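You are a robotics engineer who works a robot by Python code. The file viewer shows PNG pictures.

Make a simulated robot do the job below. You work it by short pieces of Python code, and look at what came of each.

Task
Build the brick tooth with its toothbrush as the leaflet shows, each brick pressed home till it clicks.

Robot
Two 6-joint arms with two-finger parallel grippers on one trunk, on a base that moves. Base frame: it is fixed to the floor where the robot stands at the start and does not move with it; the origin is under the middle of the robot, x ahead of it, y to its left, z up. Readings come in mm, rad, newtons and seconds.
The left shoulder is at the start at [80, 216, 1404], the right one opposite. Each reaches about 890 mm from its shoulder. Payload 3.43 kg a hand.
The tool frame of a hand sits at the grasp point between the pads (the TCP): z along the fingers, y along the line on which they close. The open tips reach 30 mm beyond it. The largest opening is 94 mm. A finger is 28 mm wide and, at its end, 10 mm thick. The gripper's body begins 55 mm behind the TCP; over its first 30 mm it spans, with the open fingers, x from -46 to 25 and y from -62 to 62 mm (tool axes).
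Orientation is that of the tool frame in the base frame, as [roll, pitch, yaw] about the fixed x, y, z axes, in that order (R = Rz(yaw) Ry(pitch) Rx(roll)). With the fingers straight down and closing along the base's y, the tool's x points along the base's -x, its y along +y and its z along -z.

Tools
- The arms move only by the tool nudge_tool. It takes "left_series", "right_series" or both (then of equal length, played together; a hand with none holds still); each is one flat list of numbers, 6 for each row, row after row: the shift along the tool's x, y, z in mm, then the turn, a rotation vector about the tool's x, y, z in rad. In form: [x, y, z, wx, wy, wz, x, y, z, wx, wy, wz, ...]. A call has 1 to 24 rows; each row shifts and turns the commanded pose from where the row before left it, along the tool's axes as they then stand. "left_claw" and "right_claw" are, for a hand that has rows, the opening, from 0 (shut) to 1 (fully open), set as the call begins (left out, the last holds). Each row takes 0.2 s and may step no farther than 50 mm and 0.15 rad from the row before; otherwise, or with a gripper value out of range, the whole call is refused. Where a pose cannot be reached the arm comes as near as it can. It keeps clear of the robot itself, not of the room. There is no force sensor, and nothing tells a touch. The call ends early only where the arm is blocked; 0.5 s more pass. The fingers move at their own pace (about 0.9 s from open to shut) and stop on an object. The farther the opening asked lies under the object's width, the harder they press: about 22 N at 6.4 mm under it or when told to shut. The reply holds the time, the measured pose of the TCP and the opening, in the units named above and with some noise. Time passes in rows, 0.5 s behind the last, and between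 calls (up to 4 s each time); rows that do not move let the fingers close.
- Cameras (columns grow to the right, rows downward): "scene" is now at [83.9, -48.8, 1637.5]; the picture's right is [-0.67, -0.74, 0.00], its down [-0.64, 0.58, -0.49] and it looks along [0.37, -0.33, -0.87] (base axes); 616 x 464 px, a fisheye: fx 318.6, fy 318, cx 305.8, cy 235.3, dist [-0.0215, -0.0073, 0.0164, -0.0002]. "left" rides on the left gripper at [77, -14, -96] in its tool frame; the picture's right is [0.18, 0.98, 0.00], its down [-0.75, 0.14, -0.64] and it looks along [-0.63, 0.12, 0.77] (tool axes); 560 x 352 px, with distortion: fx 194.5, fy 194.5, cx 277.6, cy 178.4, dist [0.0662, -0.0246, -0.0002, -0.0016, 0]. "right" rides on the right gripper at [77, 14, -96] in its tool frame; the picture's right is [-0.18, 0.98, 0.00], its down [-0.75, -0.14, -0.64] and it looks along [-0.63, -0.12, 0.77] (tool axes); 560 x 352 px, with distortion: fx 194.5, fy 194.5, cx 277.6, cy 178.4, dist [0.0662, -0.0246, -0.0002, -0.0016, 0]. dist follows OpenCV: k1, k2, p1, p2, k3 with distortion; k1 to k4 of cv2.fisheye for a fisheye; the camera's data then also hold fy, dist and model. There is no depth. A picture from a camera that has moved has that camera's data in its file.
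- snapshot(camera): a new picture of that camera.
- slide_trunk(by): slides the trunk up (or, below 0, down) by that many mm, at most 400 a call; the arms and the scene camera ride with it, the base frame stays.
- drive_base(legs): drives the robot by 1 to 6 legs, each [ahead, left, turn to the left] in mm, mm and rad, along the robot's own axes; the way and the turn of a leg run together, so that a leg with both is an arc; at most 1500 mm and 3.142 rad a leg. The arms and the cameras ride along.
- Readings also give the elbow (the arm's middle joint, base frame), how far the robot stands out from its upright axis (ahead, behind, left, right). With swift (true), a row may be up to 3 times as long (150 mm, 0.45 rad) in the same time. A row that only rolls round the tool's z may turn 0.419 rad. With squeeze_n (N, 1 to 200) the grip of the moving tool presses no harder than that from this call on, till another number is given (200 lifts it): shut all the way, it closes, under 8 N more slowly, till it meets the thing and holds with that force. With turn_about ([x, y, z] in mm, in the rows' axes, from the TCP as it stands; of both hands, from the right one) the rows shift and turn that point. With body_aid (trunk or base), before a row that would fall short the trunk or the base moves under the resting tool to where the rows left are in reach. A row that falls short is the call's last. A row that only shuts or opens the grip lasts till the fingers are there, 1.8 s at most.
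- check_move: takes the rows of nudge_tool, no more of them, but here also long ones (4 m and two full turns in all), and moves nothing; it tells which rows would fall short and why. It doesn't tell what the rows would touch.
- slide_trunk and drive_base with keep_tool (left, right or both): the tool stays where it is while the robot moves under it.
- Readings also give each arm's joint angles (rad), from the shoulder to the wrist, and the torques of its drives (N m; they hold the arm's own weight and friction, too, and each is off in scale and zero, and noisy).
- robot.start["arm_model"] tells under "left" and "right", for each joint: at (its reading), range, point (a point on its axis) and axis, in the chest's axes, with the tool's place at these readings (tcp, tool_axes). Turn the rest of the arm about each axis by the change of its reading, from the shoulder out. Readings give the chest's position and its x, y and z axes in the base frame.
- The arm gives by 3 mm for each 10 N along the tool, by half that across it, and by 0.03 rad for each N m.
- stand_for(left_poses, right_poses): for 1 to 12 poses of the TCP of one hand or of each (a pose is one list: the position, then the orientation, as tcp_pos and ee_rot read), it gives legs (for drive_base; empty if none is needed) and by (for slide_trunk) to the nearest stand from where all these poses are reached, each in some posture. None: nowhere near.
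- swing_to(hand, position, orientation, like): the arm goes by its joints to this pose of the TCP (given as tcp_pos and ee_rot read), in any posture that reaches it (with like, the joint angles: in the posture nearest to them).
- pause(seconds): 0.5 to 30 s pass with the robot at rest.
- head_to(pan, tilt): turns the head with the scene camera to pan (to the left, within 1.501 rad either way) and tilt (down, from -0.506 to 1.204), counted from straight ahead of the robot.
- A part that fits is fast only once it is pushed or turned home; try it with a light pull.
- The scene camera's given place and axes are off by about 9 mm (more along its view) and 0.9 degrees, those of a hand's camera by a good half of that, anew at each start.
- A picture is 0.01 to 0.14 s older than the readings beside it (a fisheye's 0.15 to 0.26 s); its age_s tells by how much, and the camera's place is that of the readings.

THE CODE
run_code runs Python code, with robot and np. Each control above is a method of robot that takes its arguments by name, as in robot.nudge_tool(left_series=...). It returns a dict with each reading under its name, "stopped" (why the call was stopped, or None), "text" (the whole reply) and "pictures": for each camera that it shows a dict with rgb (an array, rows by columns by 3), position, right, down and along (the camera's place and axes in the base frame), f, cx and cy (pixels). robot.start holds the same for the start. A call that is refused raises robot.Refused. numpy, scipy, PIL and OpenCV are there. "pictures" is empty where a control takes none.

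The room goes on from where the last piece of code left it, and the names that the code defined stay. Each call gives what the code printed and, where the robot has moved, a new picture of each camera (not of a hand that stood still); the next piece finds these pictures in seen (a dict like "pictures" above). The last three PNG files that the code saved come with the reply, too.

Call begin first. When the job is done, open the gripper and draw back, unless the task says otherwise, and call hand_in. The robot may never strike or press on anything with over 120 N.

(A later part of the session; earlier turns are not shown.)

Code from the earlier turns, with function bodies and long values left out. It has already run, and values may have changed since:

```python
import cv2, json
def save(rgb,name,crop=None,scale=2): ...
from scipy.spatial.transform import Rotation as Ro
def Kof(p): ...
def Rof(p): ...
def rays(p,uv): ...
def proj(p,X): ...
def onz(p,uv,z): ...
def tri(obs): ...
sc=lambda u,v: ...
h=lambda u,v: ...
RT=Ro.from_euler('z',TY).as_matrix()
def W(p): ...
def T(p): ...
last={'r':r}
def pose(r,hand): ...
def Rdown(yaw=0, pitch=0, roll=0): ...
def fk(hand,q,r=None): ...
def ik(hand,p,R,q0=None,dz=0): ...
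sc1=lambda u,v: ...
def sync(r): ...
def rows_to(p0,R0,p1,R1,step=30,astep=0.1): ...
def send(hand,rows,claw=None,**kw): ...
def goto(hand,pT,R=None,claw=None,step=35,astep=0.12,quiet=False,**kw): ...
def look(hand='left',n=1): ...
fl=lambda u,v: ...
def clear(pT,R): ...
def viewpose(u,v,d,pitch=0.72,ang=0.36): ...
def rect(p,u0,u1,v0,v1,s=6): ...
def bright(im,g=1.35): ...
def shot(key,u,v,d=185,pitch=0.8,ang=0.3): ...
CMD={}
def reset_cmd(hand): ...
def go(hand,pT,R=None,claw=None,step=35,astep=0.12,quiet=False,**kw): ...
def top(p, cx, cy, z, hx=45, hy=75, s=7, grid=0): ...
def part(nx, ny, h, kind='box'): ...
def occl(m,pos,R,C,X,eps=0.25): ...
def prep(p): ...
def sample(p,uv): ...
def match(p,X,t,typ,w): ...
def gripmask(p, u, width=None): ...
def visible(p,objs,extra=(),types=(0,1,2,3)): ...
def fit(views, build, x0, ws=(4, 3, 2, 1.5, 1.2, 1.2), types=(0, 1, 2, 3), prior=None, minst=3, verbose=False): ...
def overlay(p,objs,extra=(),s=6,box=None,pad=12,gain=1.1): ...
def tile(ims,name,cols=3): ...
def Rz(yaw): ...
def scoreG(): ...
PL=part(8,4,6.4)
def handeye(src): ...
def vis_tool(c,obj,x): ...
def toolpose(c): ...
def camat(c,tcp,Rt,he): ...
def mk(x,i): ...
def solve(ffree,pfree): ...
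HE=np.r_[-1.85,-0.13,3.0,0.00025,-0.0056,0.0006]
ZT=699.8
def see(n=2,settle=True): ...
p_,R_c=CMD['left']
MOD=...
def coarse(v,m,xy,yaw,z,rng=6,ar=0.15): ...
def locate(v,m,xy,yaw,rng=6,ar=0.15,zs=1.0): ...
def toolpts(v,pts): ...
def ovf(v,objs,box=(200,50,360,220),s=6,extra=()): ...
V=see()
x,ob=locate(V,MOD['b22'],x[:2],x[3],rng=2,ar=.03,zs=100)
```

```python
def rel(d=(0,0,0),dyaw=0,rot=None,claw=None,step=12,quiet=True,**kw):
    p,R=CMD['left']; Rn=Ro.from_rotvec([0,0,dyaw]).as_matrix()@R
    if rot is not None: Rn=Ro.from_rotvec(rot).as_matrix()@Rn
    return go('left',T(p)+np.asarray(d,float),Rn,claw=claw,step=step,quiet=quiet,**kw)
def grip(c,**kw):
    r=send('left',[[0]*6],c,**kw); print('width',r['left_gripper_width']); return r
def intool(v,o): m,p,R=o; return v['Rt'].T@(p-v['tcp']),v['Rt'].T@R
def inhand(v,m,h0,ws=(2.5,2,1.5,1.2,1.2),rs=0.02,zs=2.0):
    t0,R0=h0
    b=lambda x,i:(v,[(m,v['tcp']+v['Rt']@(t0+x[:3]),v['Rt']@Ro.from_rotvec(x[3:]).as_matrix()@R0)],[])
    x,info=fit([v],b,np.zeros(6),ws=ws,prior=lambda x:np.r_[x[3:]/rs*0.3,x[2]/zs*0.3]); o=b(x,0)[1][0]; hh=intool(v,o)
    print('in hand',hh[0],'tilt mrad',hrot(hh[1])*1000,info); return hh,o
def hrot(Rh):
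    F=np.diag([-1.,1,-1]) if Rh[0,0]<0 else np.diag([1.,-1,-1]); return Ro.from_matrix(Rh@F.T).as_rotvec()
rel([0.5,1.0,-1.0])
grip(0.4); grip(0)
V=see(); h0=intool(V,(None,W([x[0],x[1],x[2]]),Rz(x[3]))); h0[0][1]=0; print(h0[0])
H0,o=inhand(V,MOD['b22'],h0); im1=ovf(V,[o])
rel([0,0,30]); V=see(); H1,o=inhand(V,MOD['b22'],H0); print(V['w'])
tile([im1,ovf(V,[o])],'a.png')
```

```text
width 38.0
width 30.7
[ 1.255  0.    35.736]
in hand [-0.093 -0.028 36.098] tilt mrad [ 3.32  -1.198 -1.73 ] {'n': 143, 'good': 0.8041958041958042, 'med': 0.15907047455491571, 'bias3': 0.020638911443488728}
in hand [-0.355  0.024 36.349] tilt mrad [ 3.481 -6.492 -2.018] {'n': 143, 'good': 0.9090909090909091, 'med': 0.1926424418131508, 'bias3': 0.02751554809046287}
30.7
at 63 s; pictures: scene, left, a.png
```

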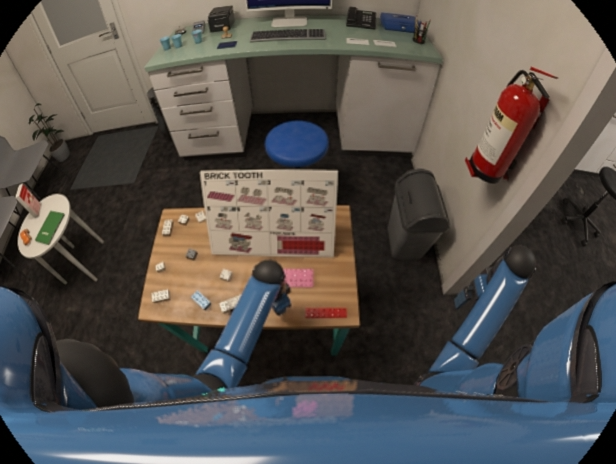

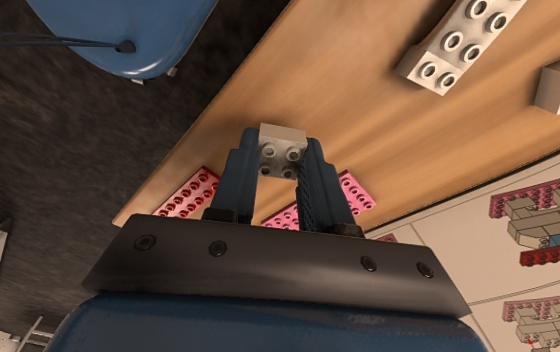

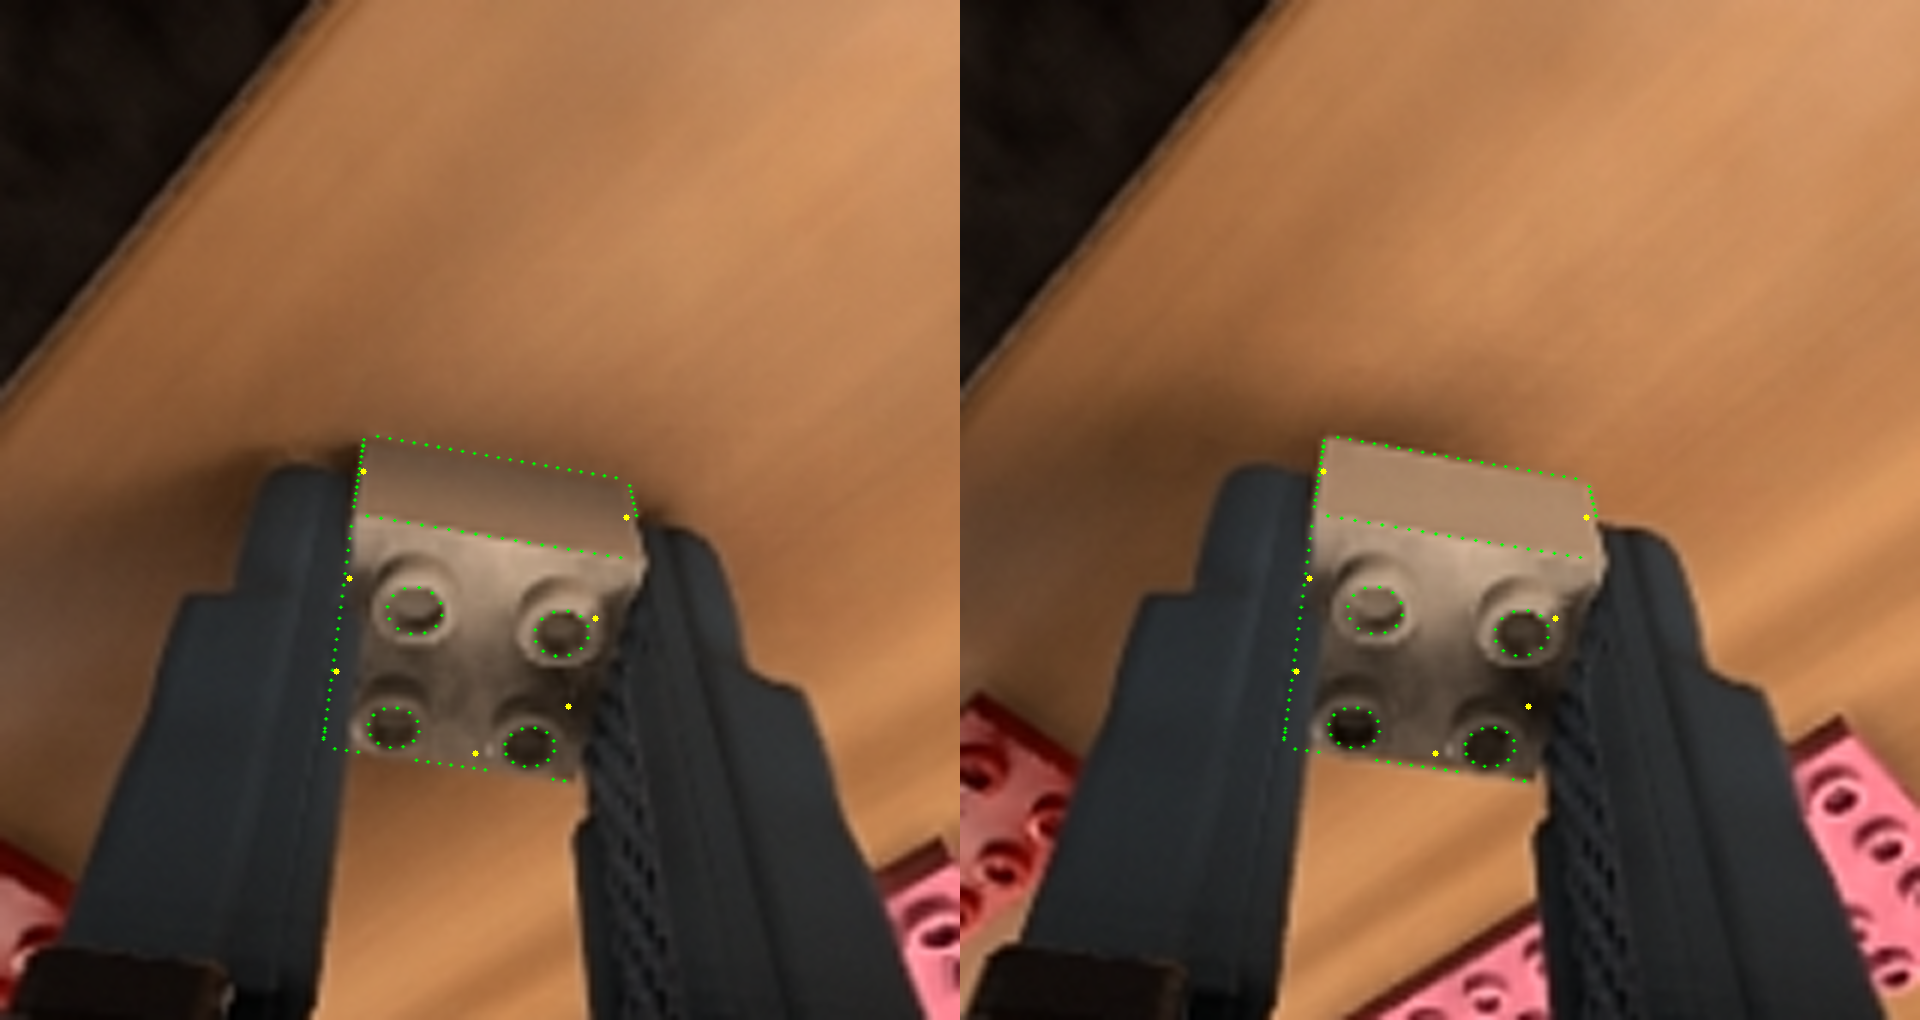

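```python
_gm=gripmask
def gripmask(p,u,width=None):
    bad=_gm(p,u)
    if 'w' in p:
        if 'fm' not in p:
            fm=np.zeros((352,560),np.uint8); w=p['w']/2
            for sg in(-1,1):
                for (y1,z0,z1) in((11,-50,29),(17,-50,8)):
                    U=toolpts(p,[[x,sg*y,z] for x in(-14,14) for y in(w,w+y1) for z in(max(z0,-40),z1)])
                    cv2.fillConvexPoly(fm,cv2.convexHull(np.round(U).astype(np.int32)),1)
            p['fm']=cv2.dilate(fm,np.ones((5,5),np.uint8))>0
        ui=np.clip(np.round(u).astype(int),0,[559,351]); bad=bad|p['fm'][ui[:,1],ui[:,0]]
    return bad
ST=dict(x=np.array([604.7,-171.04,699.63,-np.pi/2-0.022]),parts=[('pink',0,0,0)])   # name,a,z,flip
def sobjs(x,parts=None):
    R=Rz(x[3])
    if len(x)>4: R=Ro.from_rotvec([x[4],x[5],0]).as_matrix()@R
    return [(MOD[n],W(x[:3])+R@np.array([a,0,z]),R@Ro.from_euler('z',np.pi*f).as_matrix()) for n,a,z,f in (parts or ST['parts'])]
def held(v,m,h): return (m,v['tcp']+v['Rt']@h[0],v['Rt']@h[1])
def fitS(v,extra=(),ws=(2.5,2,1.5,1.2,1.2),x0=None,quiet=False):
    x0=ST['x'] if x0 is None else x0
    b=lambda x,i:(v,sobjs(x),list(extra))
    x,info=fit([v],b,np.r_[x0[:4],0,0],ws=ws,types=(0,1,3),prior=lambda x:np.r_[x[4:]/0.0015*0.3,(x[2]-699.63)/1.0*0.3])
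    if not quiet: print('struct',x[:3],'yaw %.1f'%((x[3]+np.pi/2)*1000),info)
    return x,info
def offs(v,m,h,xs,a,z,flip=0):
    # error of held part against its seat, in structure axes
    _,ps,Rs=sobjs(xs,[('pink',a,z,0)])[0]; _,p,R=held(v,m,h)
    e=Rs.T@(p-ps); D=Rs.T@R
    if D[0,0]<0: D=D@np.diag([-1.,-1,1])
    return e,Ro.from_matrix(D).as_rotvec(),Rs
def servo(m,h,a,z,hover,tol=0.3,n=5):
    for k in range(n):
        v=see(); xs,info=fitS(v,[held(v,m,h)],quiet=k>0); e,er,Rs=offs(v,m,h,xs,a,z)
        print(' err',e,'rot',er*1000,'good %.2f n %d'%(info['good'],info['n']))
        assert info['good']>0.6
        ST['x']=xs[:4]
        if np.abs(e[:2]).max()<tol and abs(e[2]-hover)<1.0 and abs(er[2])<0.005 or k==n-1: break
        d=Rs@(np.array([0,0,hover])-e); w=-Rs@er*(np.abs(er)>np.array([.004,.006,.002]))
        w=-Rs@(er*(np.abs(er)>np.array([.005,.008,.002])))
        d=d-np.cross(w,v['Rt']@h[0]); rel(RT.T@d,rot=w)
    return v,xs,e,er
def toseat(m,h,a,z,hover,step=30):
    _,ps,Rs=sobjs(ST['x'],[('pink',a,z+hover,0)])[0]; R=Rdown(ST['x'][3]); return go('left',T(ps-R@h[0]),R,step=step)
m=MOD['b22']; H1,o=inhand(dict(V),m,H1)
toseat(m,H1,-32,6.4,25); toseat(m,H1,-32,6.4,10,step=10)
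V,xs,e,er=servo(m,H1,-32,6.4,8)
H2,o=inhand(V,m,H1)
tile([ovf(V,sobjs(xs)+[o],box=(190,30,370,220),s=6)],'a.png')
```

```text
in hand [-0.423 -0.115 36.367] tilt mrad [ 9.    -8.277  7.498] {'n': 99, 'good': 0.9494949494949495, 'med': 0.18634929571218267, 'bias3': 0.026222452685573598}
left at [ 605.602 -139.522  768.6  ] err [ 0.074 -0.894  1.203] rot err [0.077 3.592 1.204] w 30.7
left at [ 606.036 -140.764  753.6  ] err [ 0.507 -2.136  1.203] rot err [0.114 5.591 3.204] w 30.7
struct [ 604.672 -171.183  699.563] yaw -23.0 {'n': 297, 'good': 0.8754208754208754, 'med': 0.1364485737071682, 'bias3': 0.17190046932425845}
 err [ 1.397  0.277 11.301] rot [-13.919  -9.334  -4.917] good 0.88 n 297
 err [-0.583  0.52   7.921] rot [ 4.241  1.164 -4.957] good 0.90 n 303
 err [-0.56  -0.433  7.614] rot [3.648 1.253 3.448] good 0.92 n 299
 err [ 0.518 -0.23   7.311] rot [3.716 1.078 3.657] good 0.94 n 301
 err [ 0.589 -0.165  8.976] rot [ 4.194  0.87  -5.052] good 0.93 n 301
in hand [-0.506  0.025 36.19 ] tilt mrad [  1.283 -18.051   3.54 ] {'n': 98, 'good': 1.0, 'med': 0.11647193071239408, 'bias3': -0.02415470720638175}
at 70 s; pictures: scene, left, a.png
```

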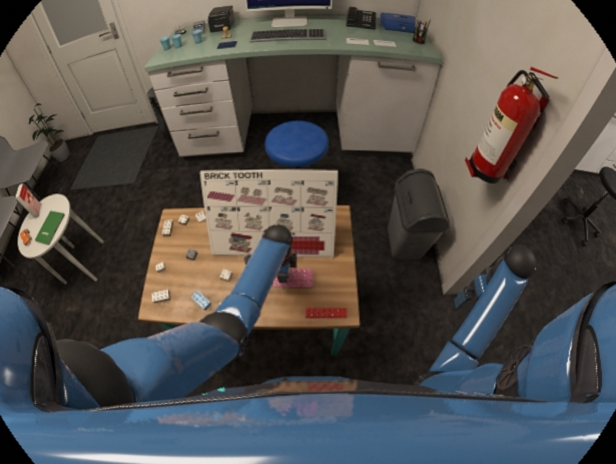

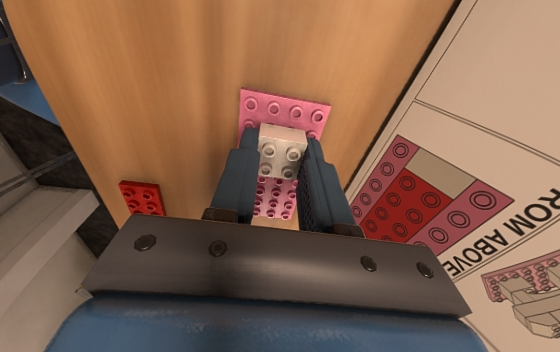

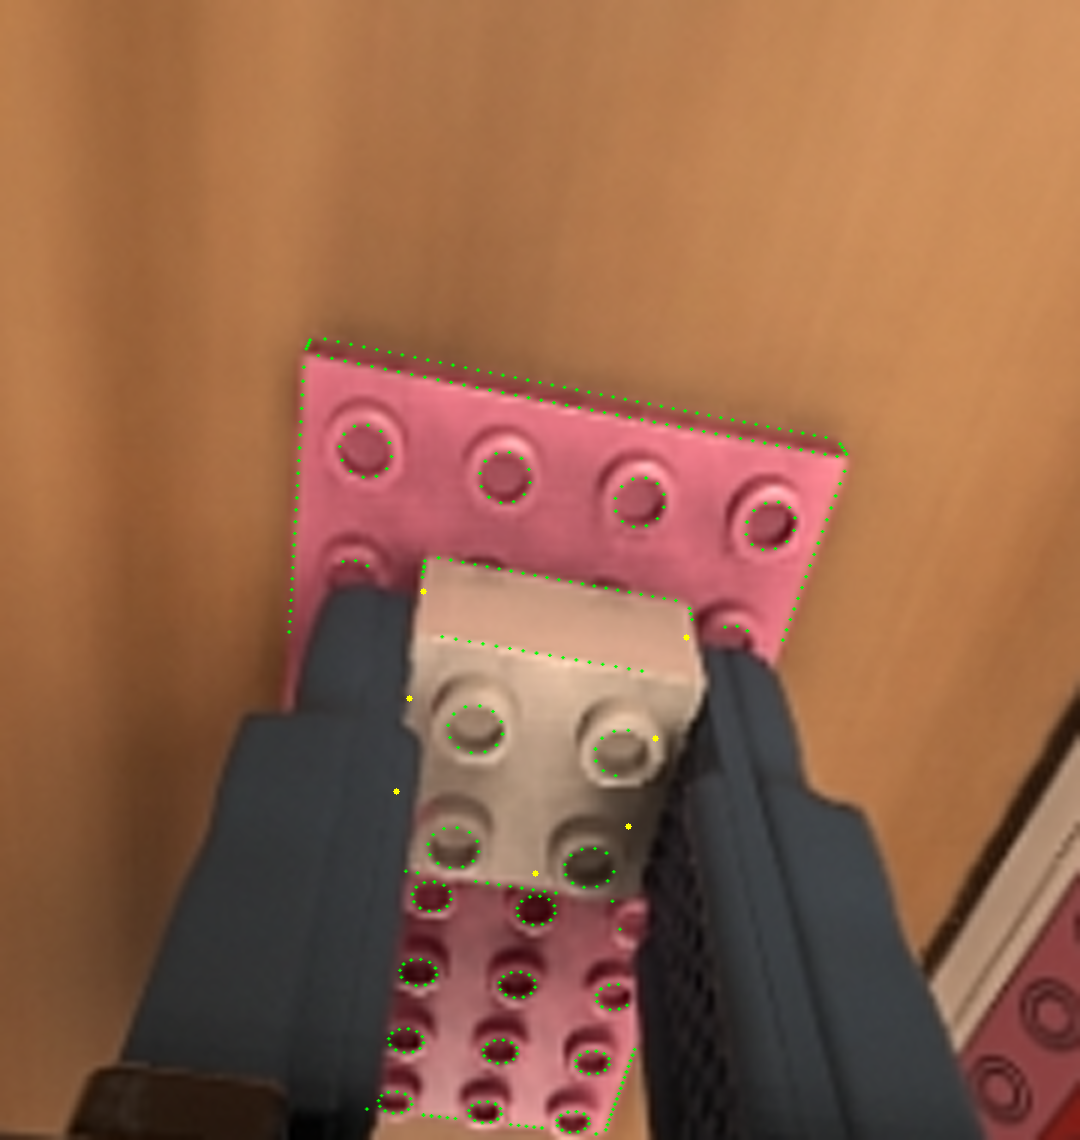

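```python
FL_=np.diag([-1.,1,-1])
def inhand(v,m,h0,ws=(2.5,2,1.5,1.2,1.2),rs=0.003,zs=1.0,quiet=False):
    t0,R0=h0
    b=lambda x,i:(v,[(m,v['tcp']+v['Rt']@(t0+x[:3]),v['Rt']@Ro.from_rotvec(x[3:]).as_matrix()@R0)],[])
    x,info=fit([v],b,np.zeros(6),ws=ws,prior=lambda x:np.r_[x[3]/0.0003,x[5]/0.0003,x[4]/rs,x[2]/zs]*0.3); o=b(x,0)[1][0]; hh=intool(v,o)
    if not quiet: print('in hand',hh[0],'tilt mrad',hrot(hh[1])*1000,'good %.2f n %d'%(info['good'],info['n']))
    return hh,o
def servo(m,h,a,z,hover,tol=0.35,n=6):
    for k in range(n):
        v=see(); xs,info=fitS(v,[held(v,m,h)],quiet=k>0); e,er,Rs=offs(v,m,h,xs,a,z)
        print(' err',e,'rot',er*1000,'good %.2f n %d'%(info['good'],info['n']))
        assert info['good']>0.6
        ST['x']=xs[:4]
        if np.abs(e[:2]).max()<tol and abs(e[2]-hover)<1.2 and abs(er[2])<0.006 and np.abs(er[:2]).max()<0.008 or k==n-1: break
        d=np.array([0,0,hover])-e; d=np.sign(d)*np.maximum(np.abs(d)-0.4,np.abs(d)*0.4)*(np.abs(d)>[.15,.15,.6])
        w=-er*(np.abs(er)>np.array([.005,.005,.003])); w=np.sign(w)*np.maximum(np.abs(w)-.003,np.abs(w)*.4); w=Rs@w
        d=Rs@d-np.cross(w,v['Rt']@h[0]); rel(RT.T@d,rot=w)
    return v,xs,e,er
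H,o=inhand(V,m,(np.array([-0.3,0,36.3]),FL_))
V,xs,e,er=servo(m,H,-32,6.4,6.5)
def tq(): return np.array(last['r']['left_joint torques'])
def Fz(t0,hand='left'):
    # rough tool force from torque change
    q=np.array(last['r']['left_joint angles']); idx=[0,1,3,4,5,6]; p,A,_=fk('left',q); J=[]
    for i in idx[:3]:
        q2=q.copy(); q2[i]+=1e-4; J.append((fk('left',q2)[0]-p)/1e-4/1000)
    return np.linalg.solve(np.array(J),-(tq()-t0)[idx[:3]])
def descend(m,h,a,z,steps):
    t0=tq(); tot=0
    for dz in steps:
        rel([0,0,-dz],step=2); tot+=dz; v=see(); xs,info=fitS(v,[held(v,m,h)],quiet=True); h,o=inhand(v,m,h,quiet=True,zs=3); e,er,_=offs(v,m,h,xs,a,z)
        print('down %.1f'%tot,'err',e,'rot',np.round(er*1000),'hand',h[0],'F',np.round(RT.T@Fz(t0)),'plate',xs[:3],'%.2f'%info['good'])
    return v,xs,h,o
V,xs,H2,o=descend(m,H,-32,6.4,[2,2,2,2])
tile([ovf(V,sobjs(xs)+[o],box=(190,30,370,220),s=6)],'a.png')
```

```text
in hand [-0.511  0.065 36.221] tilt mrad [ -0.006 -17.453   0.012] good 1.00 n 98
struct [ 604.674 -171.282  699.765] yaw -23.6 {'n': 303, 'good': 0.9372937293729373, 'med': 0.16828047064199525, 'bias3': 0.19829101203992872}
 err [0.701 0.094 9.148] rot [13.239 -8.443  2.585] good 0.94 n 303
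 err [-0.287  0.088  6.949] rot [ 4.302 -8.559  2.254] good 0.90 n 295
 err [-0.337  0.242  6.597] rot [3.838 1.029 2.018] good 0.93 n 292
down 2.0 err [-0.133  0.038  4.384] rot [3. 5. 3.] hand [-0.568  0.057 36.283] F [ 2. -0. -2.] plate [ 604.114 -170.766  699.398] 0.88
down 4.0 err [ 0.333 -0.032  3.495] rot [ 4. -1.  2.] hand [-0.635  0.063 36.369] F [-2.  0.  5.] plate [ 605.087 -170.788  699.682] 0.84
down 6.0 err [ 0.322 -0.023  3.184] rot [ 7. -2.  1.] hand [-0.635  0.082 36.361] F [ 2. -1.  2.] plate [ 605.331 -170.773  699.531] 0.85
down 8.0 err [ 0.345 -0.013  2.286] rot [6. 0. 2.] hand [-0.656  0.075 36.371] F [-3.  2. 10.] plate [ 605.949 -170.797  699.602] 0.89
at 76 s; pictures: scene, left, a.png
```

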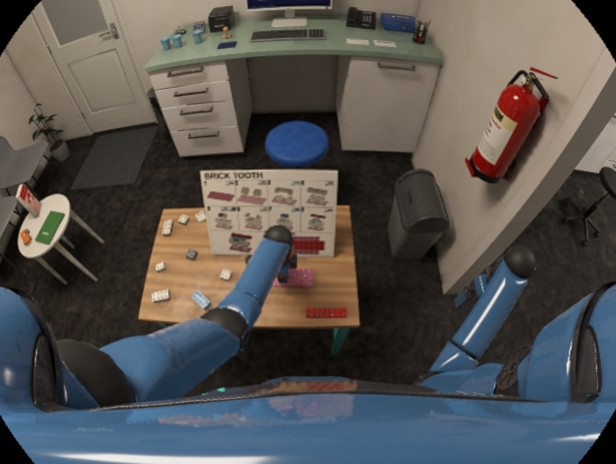

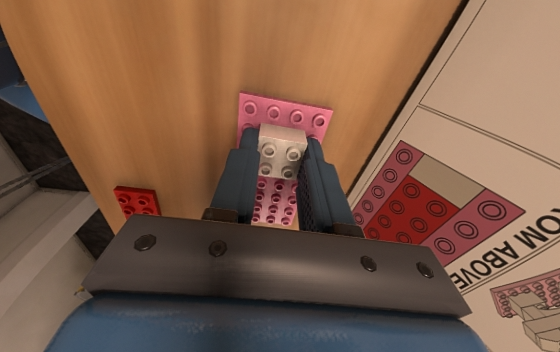

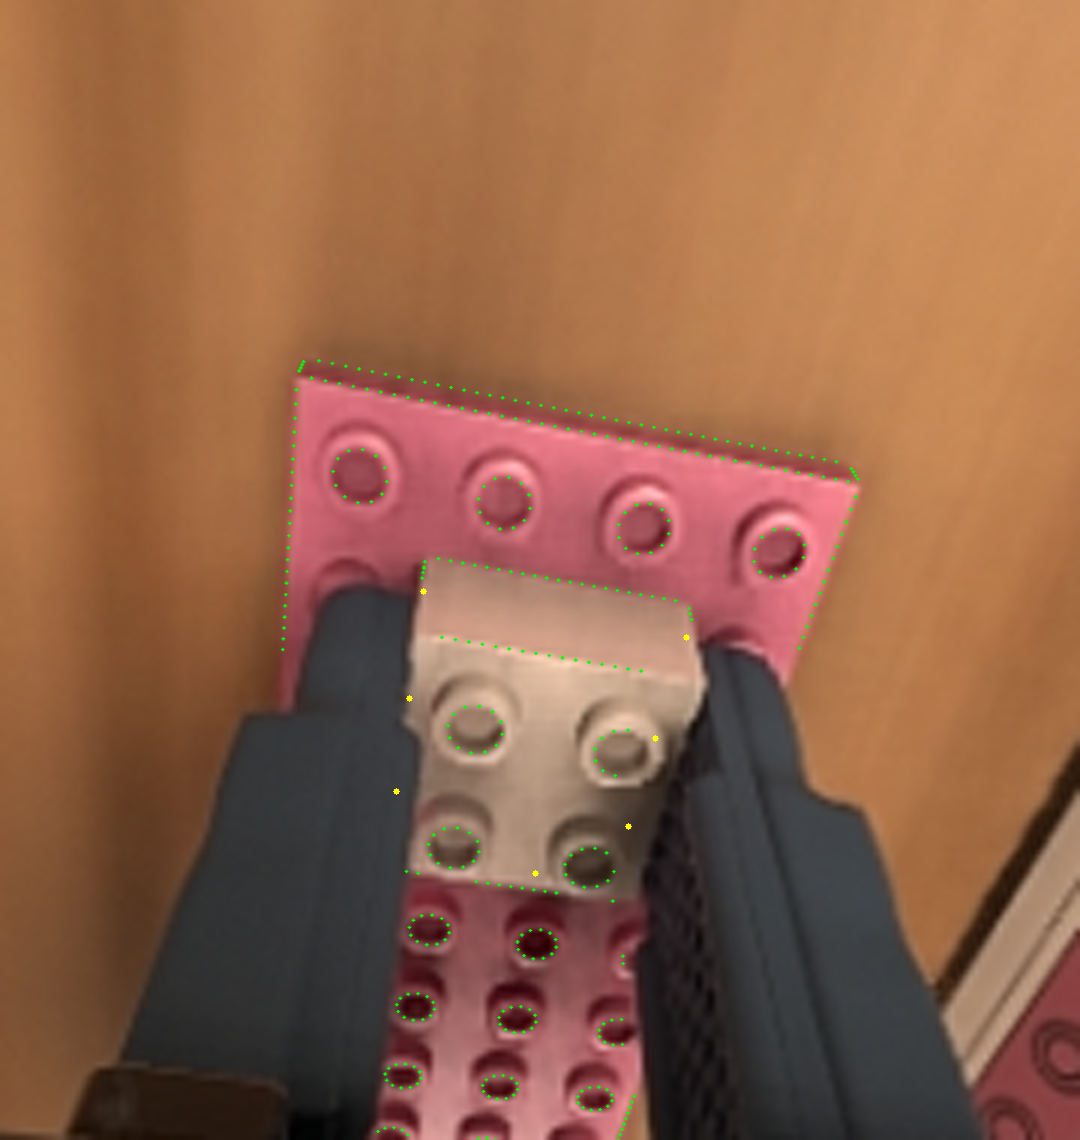

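```python
V,xs,H2,o=descend(m,H2,-32,6.4,[2,2,2,2])
tile([ovf(V,sobjs(xs)+[o],box=(190,30,370,220),s=6)],'a.png')
```

```text
down 2.0 err [0.364 0.001 0.455] rot [ 3. -5.  0.] hand [-0.747  0.093 36.465] F [ 3. -3. -4.] plate [ 605.178 -170.472  700.146] 0.87
down 4.0 err [0.361 0.02  0.436] rot [ 1. -7. -0.] hand [-0.747  0.101 36.456] F [-1. -1.  4.] plate [ 605.2   -170.415  700.122] 0.88
down 6.0 err [0.385 0.029 0.384] rot [ 2. -7.  0.] hand [-0.775  0.106 36.474] F [-3. -0.  7.] plate [ 605.32  -170.876  699.477] 0.88
down 8.0 err [0.432 0.09  0.171] rot [  4. -10.   0.] hand [-0.819  0.122 36.472] F [-3.  1. 10.] plate [ 605.343 -170.951  699.576] 0.87
at 80 s; pictures: scene, a.png
```

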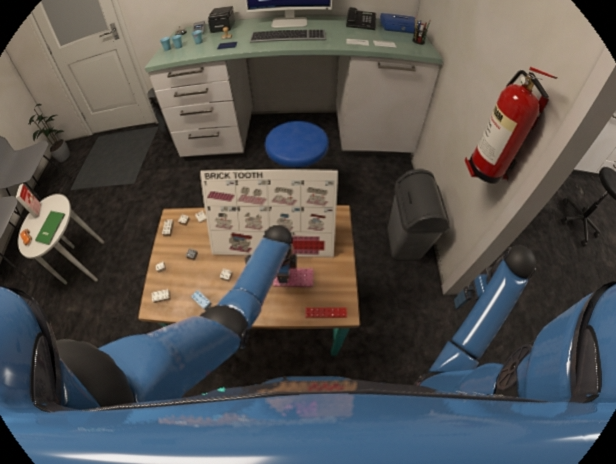

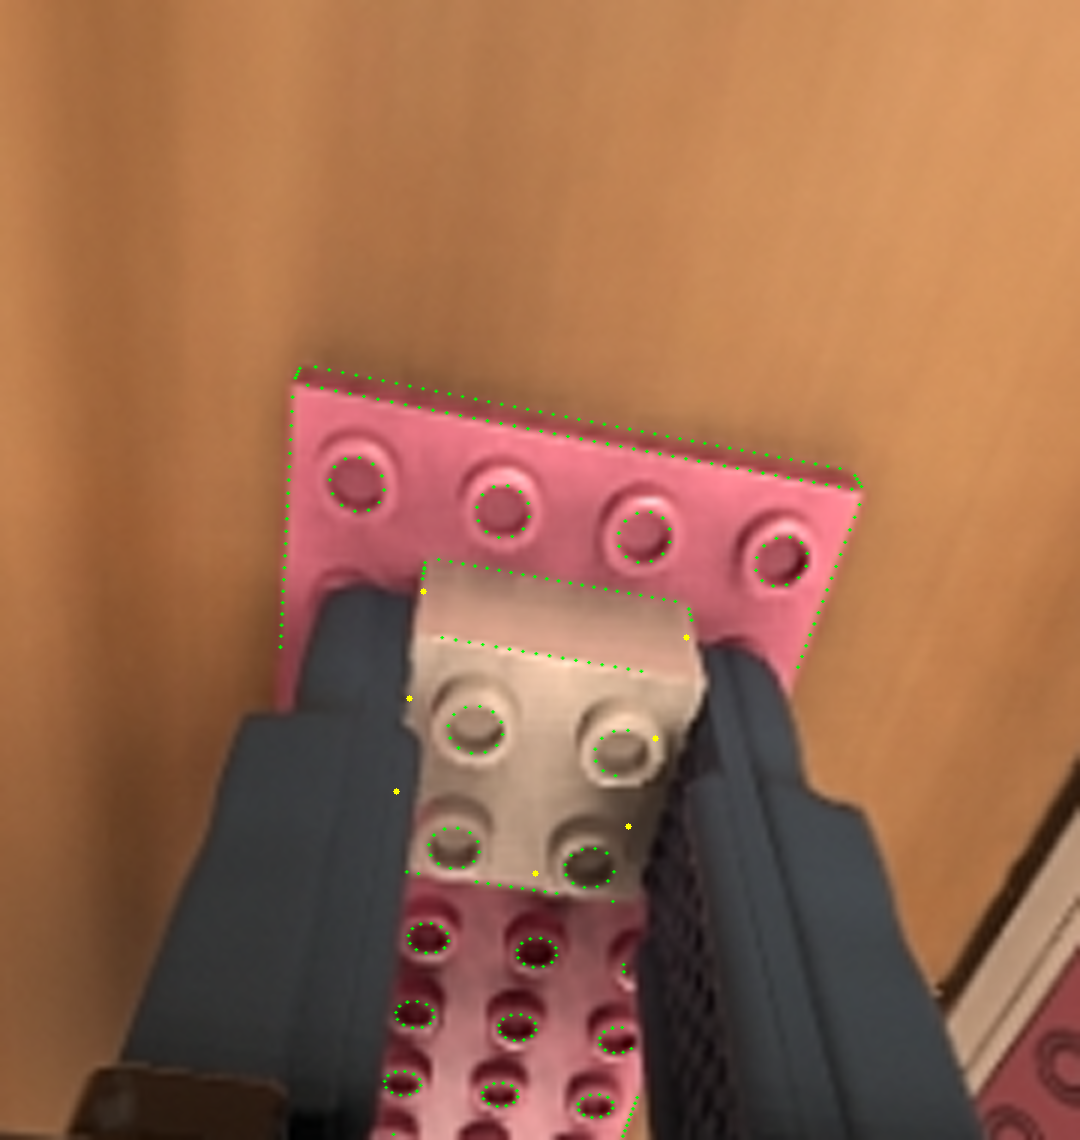

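```python
V,xs,H2,o=descend(m,H2,-32,6.4,[-5,-4,-1.5,-1.5,-1])
print(xs[4:]*1000)
tile([ovf(V,sobjs(xs)+[o],box=(190,30,370,220),s=6)],'a.png')
```

```text
down -5.0 err [0.435 0.09  0.177] rot [  4. -11.   1.] hand [-0.827  0.131 36.459] F [  6.  -1. -13.] plate [ 605.472 -171.122  699.577] 0.87
down -9.0 err [0.439 0.092 0.213] rot [  2. -11.   0.] hand [-0.837  0.15  36.442] F [  3.  -2. -15.] plate [ 604.889 -170.472  699.946] 0.87
down -10.5 err [0.451 0.096 0.206] rot [ 5. -9.  1.] hand [-0.844  0.152 36.453] F [  6.  -3. -21.] plate [ 605.737 -169.786  700.02 ] 0.88
down -12.0 err [0.473 0.089 0.168] rot [  4. -10.   1.] hand [-0.844  0.141 36.446] F [  1.  -2. -14.] plate [ 604.344 -170.934  702.329] 0.88
down -13.0 err [0.487 0.083 0.149] rot [  4. -11.   0.] hand [-0.853  0.135 36.456] F [  2.  -2. -15.] plate [ 604.387 -170.818  702.382] 0.89
[11.008  0.01 ]
at 86 s; pictures: scene, left, a.png
```

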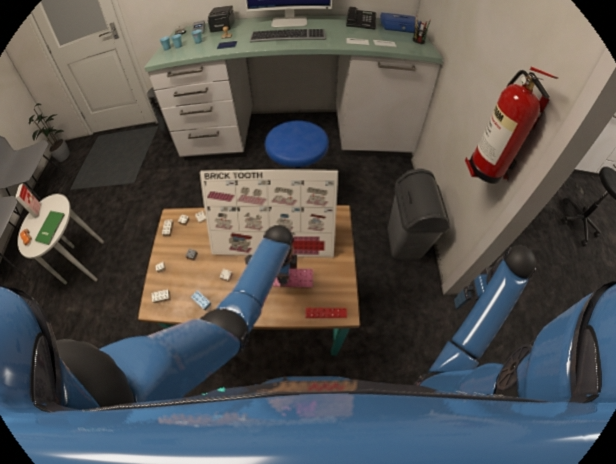

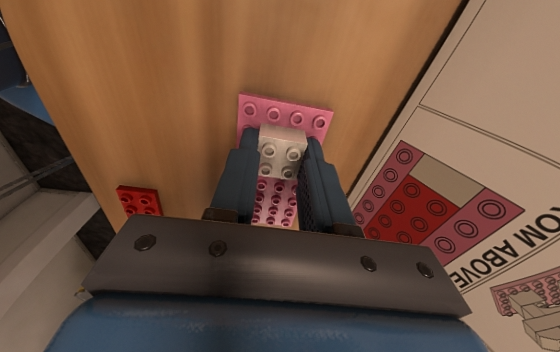

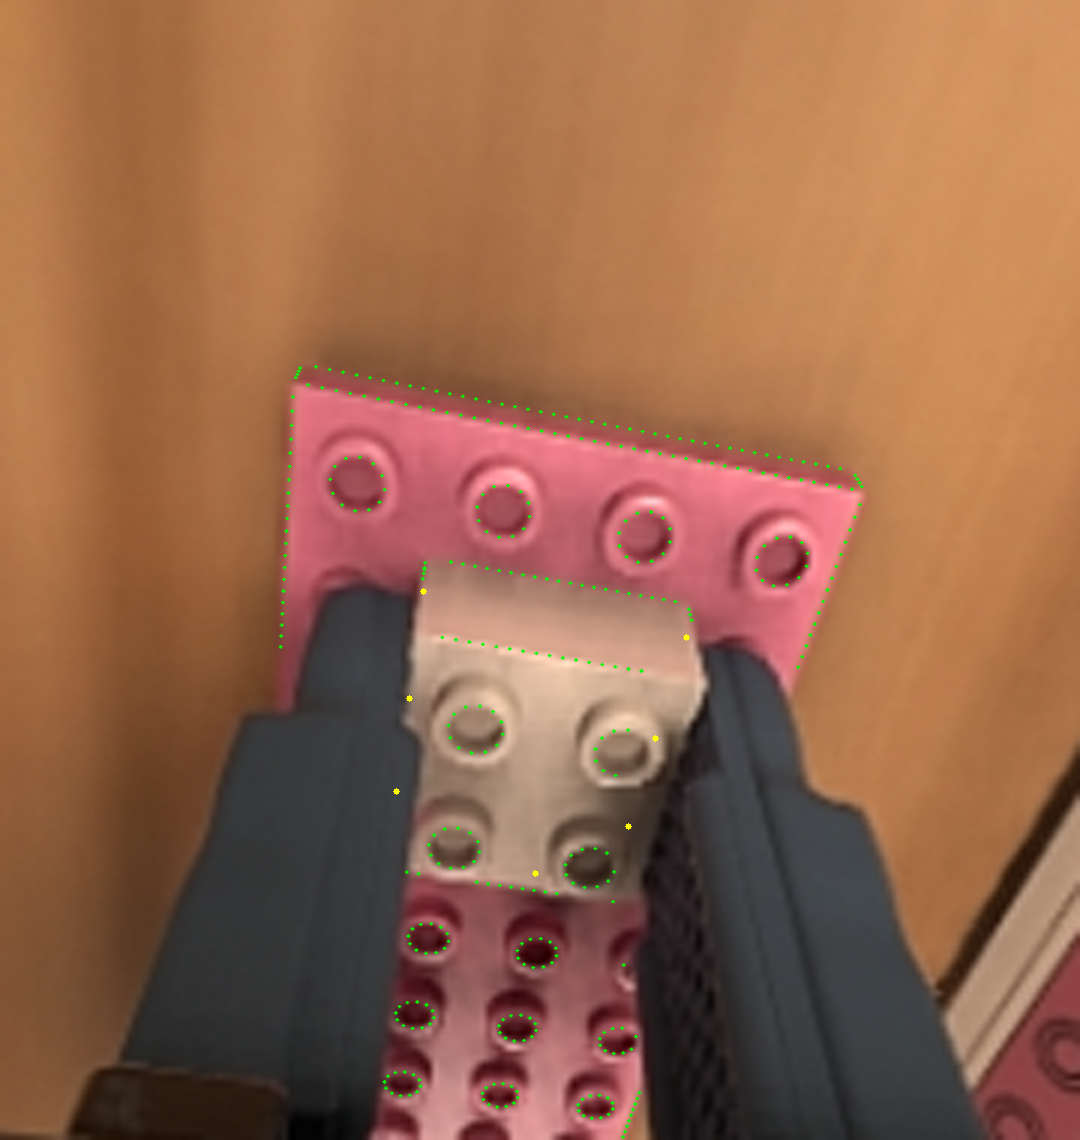

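```python
rel([0,0,-3.5],step=2); grip(0.5); rel([0,0,45],step=15)
ST['parts'].append(('b22',-32,6.4,0))
V=see(); xs,info=fitS(V); ST['x']=xs[:4]; im0=overlay(V,sobjs(xs),s=5)
ZT=700.3
def approach(m,xy,yaw,off=0,tip=6.5,rng=7,ar=0.15,zh=72,flip=0):
    # yaw: tool yaw; the part's yaw is yaw+flip*pi; off: TCP offset along tool-forward from the part's centre
    f=np.array([np.cos(yaw),np.sin(yaw)])
    go('left',[*(np.array(xy)+off*f),ZT+zh],Rdown(yaw),claw=0.6)
    v=see(); x,ob=locate(v,m,xy,yaw+flip*np.pi,rng,ar); return v,x,ob
def grasp(m,x,off=0,tip=6.5,flip=0):
    yaw=x[3]-flip*np.pi; f=np.array([np.cos(yaw),np.sin(yaw)])
    go('left',[*(x[:2]+off*f),ZT+30+tip+1.5],Rdown(yaw),step=12)
    v=see(); x,ob=locate(v,m,x[:2],x[3],rng=1.5,ar=.03); yaw=x[3]-flip*np.pi
    d=np.r_[x[:2]+off*f,x[2]+30+tip]-T(v['tcp']); w=Ro.from_matrix(Rdown(yaw)@v['Rt'].T).as_rotvec(); print('grasp corr',d,w*1000); assert np.abs(d).max()<5
    rel(d*0.7,rot=w*0.6)
    grip(0.4); r=grip(0); assert 28<r['left_gripper_width']<33
    v=see(); t,Rh=intool(v,(m,W(x[:3]),Rz(x[3]))); t[1]=0
    pitch=hrot(Rh)[1]; F=Ro.from_rotvec([0,pitch,0]).as_matrix()@FL_@Ro.from_euler('z',np.pi*flip).as_matrix()
    h,o=inhand(v,m,(t,F)); rel([0,0,35]); v=see(); h,o=inhand(v,m,h); return v,h,o
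def inhand(v,m,h0,ws=(2.5,2,1.5,1.2,1.2),zs=1.0,quiet=False,free=False):
    t0,R0=h0
    b=lambda x,i:(v,[(m,v['tcp']+v['Rt']@(t0+x[:3]),v['Rt']@Ro.from_rotvec([0,x[3] if free else 0,0]).as_matrix()@R0)],[])
    x,info=fit([v],b,np.zeros(4),ws=ws,prior=lambda x:np.r_[x[3]/0.02,x[2]/zs]*0.3); o=b(x,0)[1][0]; hh=intool(v,o)
    if not quiet: print('in hand',hh[0],'tilt mrad',hrot(hh[1])*1000,'good %.2f n %d'%(info['good'],info['n']))
    return hh,o
rel([0,0,25])
V,x,ob=approach(MOD['b22'],[611,49],-1.90)
tile([im0,overlay(V,ob,s=8)],'a.png')
```

```text
width 46.8
struct [ 604.66  -170.026  699.805] yaw -23.2 {'n': 629, 'good': 0.9554848966613673, 'med': 0.12256343922865913, 'bias3': 0.1287633982646056}
left at [610.765  47.439 772.2  ] err [-0.235 -1.561 -0.1  ] rot err [-3.977  0.734 -0.591] w 56.6
located [611.299  52.469 700.132  -1.876] {'n': 176, 'good': 0.9943181818181818, 'med': 0.11479334435983066, 'bias3': 0.07331481672764327}
at 92 s; pictures: scene, left, a.png
```

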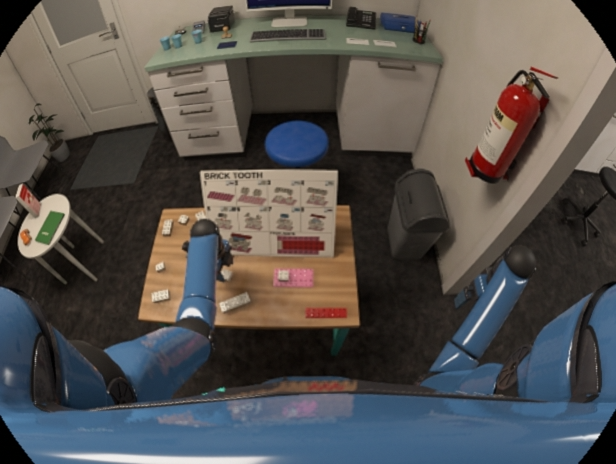

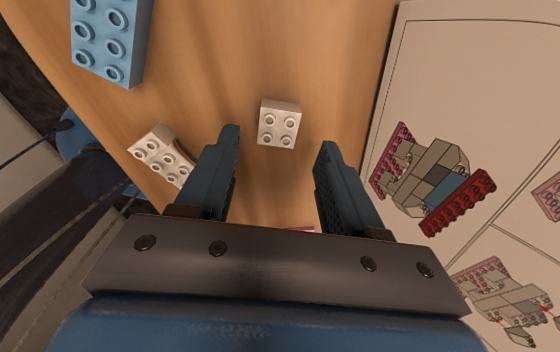

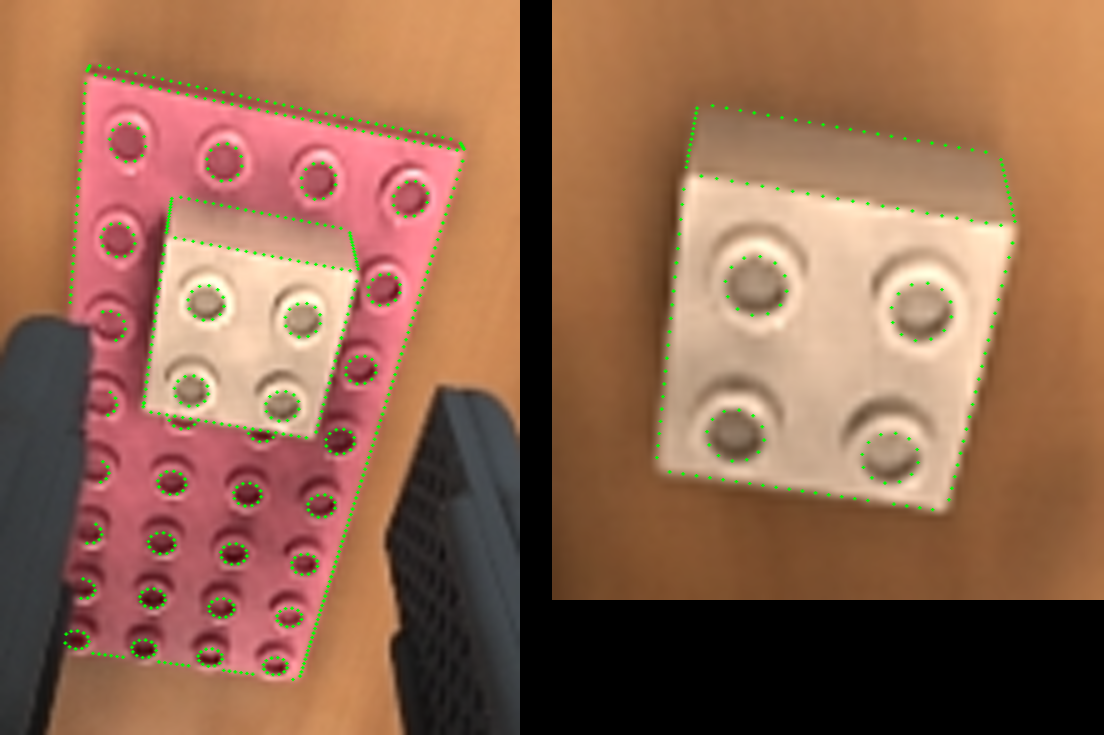

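```python
V,H,o=grasp(m,x); im0=ovf(V,[o],s=5)
rel([0,0,20])
toseat(m,H,32,6.4,45); toseat(m,H,32,6.4,11,step=12)
V,xs,e,er=servo(m,H,32,6.4,7)
H,o=inhand(V,m,H)
tile([im0,ovf(V,sobjs(xs)+[o],box=(190,0,390,220),s=5)],'a.png')
```

```text
left at [612.591  52.964 739.4  ] err [1.291 0.495 1.1  ] rot err [-1.774  4.331 -3.813] w 56.6
located [611.644  53.079 700.207  -1.872] {'n': 169, 'good': 1.0, 'med': 0.12940036425861248, 'bias3': 0.03869253351209803}
grasp corr [-0.197  0.72  -2.33 ] [ 1.32  -3.947  6.672]
width 37.6
width 30.5
in hand [ 0.671  0.079 37.13 ] tilt mrad [0.    2.389 0.   ] good 0.99 n 103
in hand [ 0.71   0.067 37.112] tilt mrad [-0.     2.389  0.   ] good 0.95 n 103
left at [ 603.713 -204.043  789.8  ] err [-0.12  -1.317  1.483] rot err [ 1.961 -1.64  -1.561] w 30.5
left at [ 603.622 -203.552  756.   ] err [-0.211 -0.826  1.683] rot err [ 1.961 -1.64  -1.561] w 30.5
struct [ 604.332 -171.543  699.871] yaw -21.7 {'n': 383, 'good': 0.9869451697127938, 'med': 0.10809598826336034, 'bias3': -0.08301027083731197}
 err [-0.632 -0.223 12.665] rot [ 2.076 -5.649 -2.304] good 0.99 n 383
 err [-0.595 -0.134  7.786] rot [ 2.18  -5.349 -2.331] good 0.98 n 374
 err [-0.593 -0.136  7.299] rot [ 1.462 -5.418 -2.081] good 0.98 n 370
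 err [-0.559 -0.032  7.429] rot [ 1.897 -5.382 -2.129] good 0.98 n 372
 err [-0.561  0.082  7.185] rot [ 1.331  2.711 -1.945] good 0.98 n 371
 err [-0.54   0.103  7.172] rot [ 1.57   2.773 -2.136] good 0.98 n 369
in hand [ 0.832  0.013 36.911] tilt mrad [-0.     2.389  0.   ] good 0.97 n 101
at 107 s; pictures: scene, left, a.png
```

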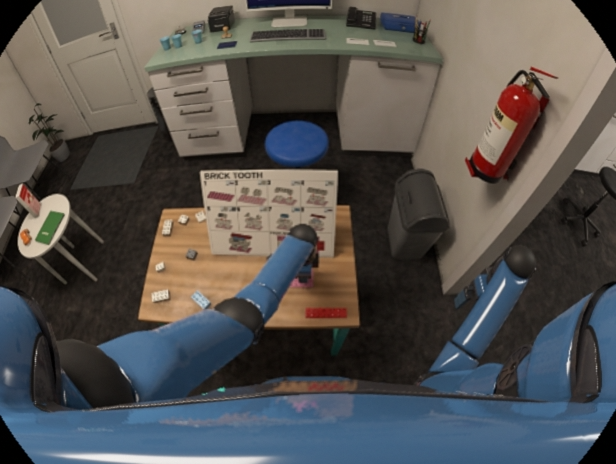

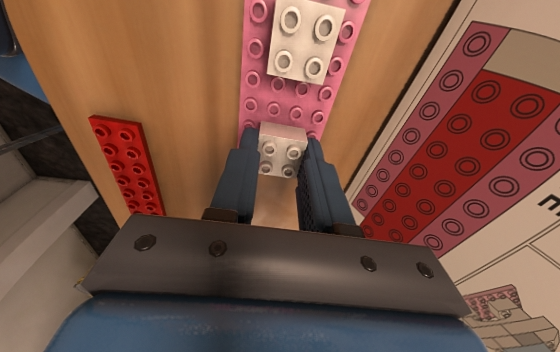

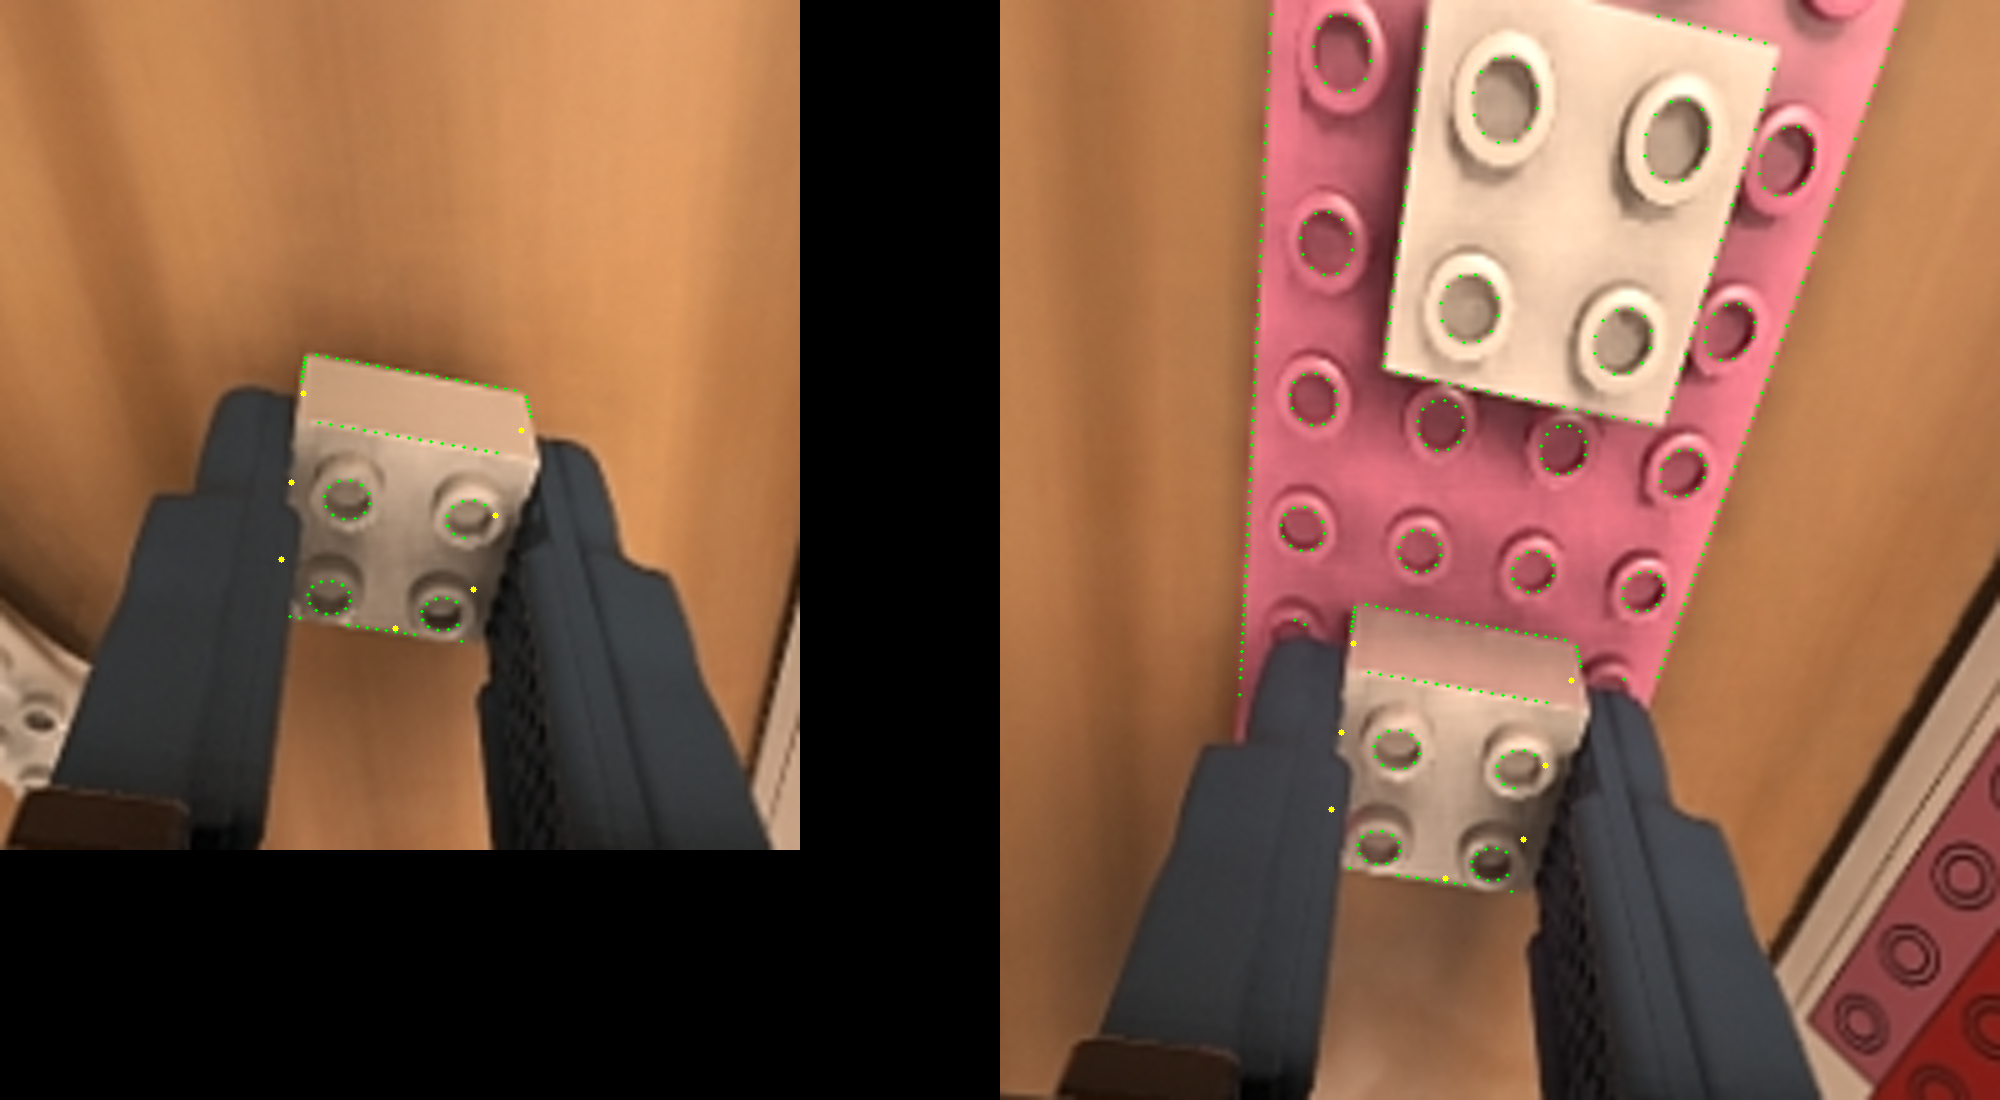

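```python
def descend(m,h,a,z,steps,free=False):
    t0=tq(); tot=0
    for dz in steps:
        rel([0,0,-dz],step=2); tot+=dz; v=see(); xs,info=fitS(v,[held(v,m,h)],quiet=True); h,o=inhand(v,m,h,quiet=True,zs=3,free=free); e,er,_=offs(v,m,h,xs,a,z)
        print('down %.1f'%tot,'err',np.round(e,2),'rot',np.round(er*1000),'hand',np.round(h[0],2),'F',np.round(RT.T@Fz(t0)),'plate',np.round(xs[:3],1),np.round(xs[4:]*1000),'%.2f'%info['good'])
    return v,xs,h,o
V,xs,H2,o=descend(m,H,32,6.4,[2,2,2,2,2,2,2,2])
tile([ovf(V,sobjs(xs)+[o],box=(190,0,390,220),s=5)],'a.png')
```

```text
down 2.0 err [-0.48 -0.58  5.67] rot [ 1.  3. -2.] hand [ 0.8   0.03 36.95] F [  7.  -3. -11.] plate [ 605.5 -170.8  698.7] [ 9. -2.] 0.98
down 4.0 err [ 0.02 -0.07  3.91] rot [ 1.  3. -2.] hand [ 0.73  0.05 37.06] F [ 4. -2. -3.] plate [ 604.6 -170.6  700.1] [10. -1.] 0.98
down 6.0 err [ 0.04 -0.05  3.57] rot [ 4.  3. -1.] hand [ 0.73  0.05 37.06] F [ 15.  -5. -16.] plate [ 604.8 -170.2  700.7] [11. -2.] 0.98
down 8.0 err [-0.01 -0.06  3.24] rot [ 1.  5. -2.] hand [ 0.78  0.03 36.99] F [1. 0. 5.] plate [ 605.1 -170.5  700. ] [ 9. -0.] 0.98
down 10.0 err [-0.13 -0.05  0.9 ] rot [ 2.  5. -1.] hand [ 0.88  0.04 36.81] F [ 4. -2. -0.] plate [ 605.  -171.1  699.5] [ 8. -1.] 0.98
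down 12.0 err [-0.16 -0.1   1.12] rot [ 3.  2. -1.] hand [ 0.95 -0.   36.71] F [-8.  5. 20.] plate [ 604.9 -171.   699.5] [11. -1.] 0.98
down 14.0 err [-0.16 -0.09  1.1 ] rot [ 3.  2. -1.] hand [ 0.96 -0.   36.69] F [6. 0. 2.] plate [ 605.  -171.1  699.5] [11. -1.] 0.98
down 16.0 err [-0.29 -0.06  0.94] rot [ 2.  1. -2.] hand [ 1.04 -0.01 36.55] F [-4.  2. 18.] plate [ 605.2 -171.   699.6] [ 8. -0.] 0.98
at 115 s; pictures: scene, left, a.png
```

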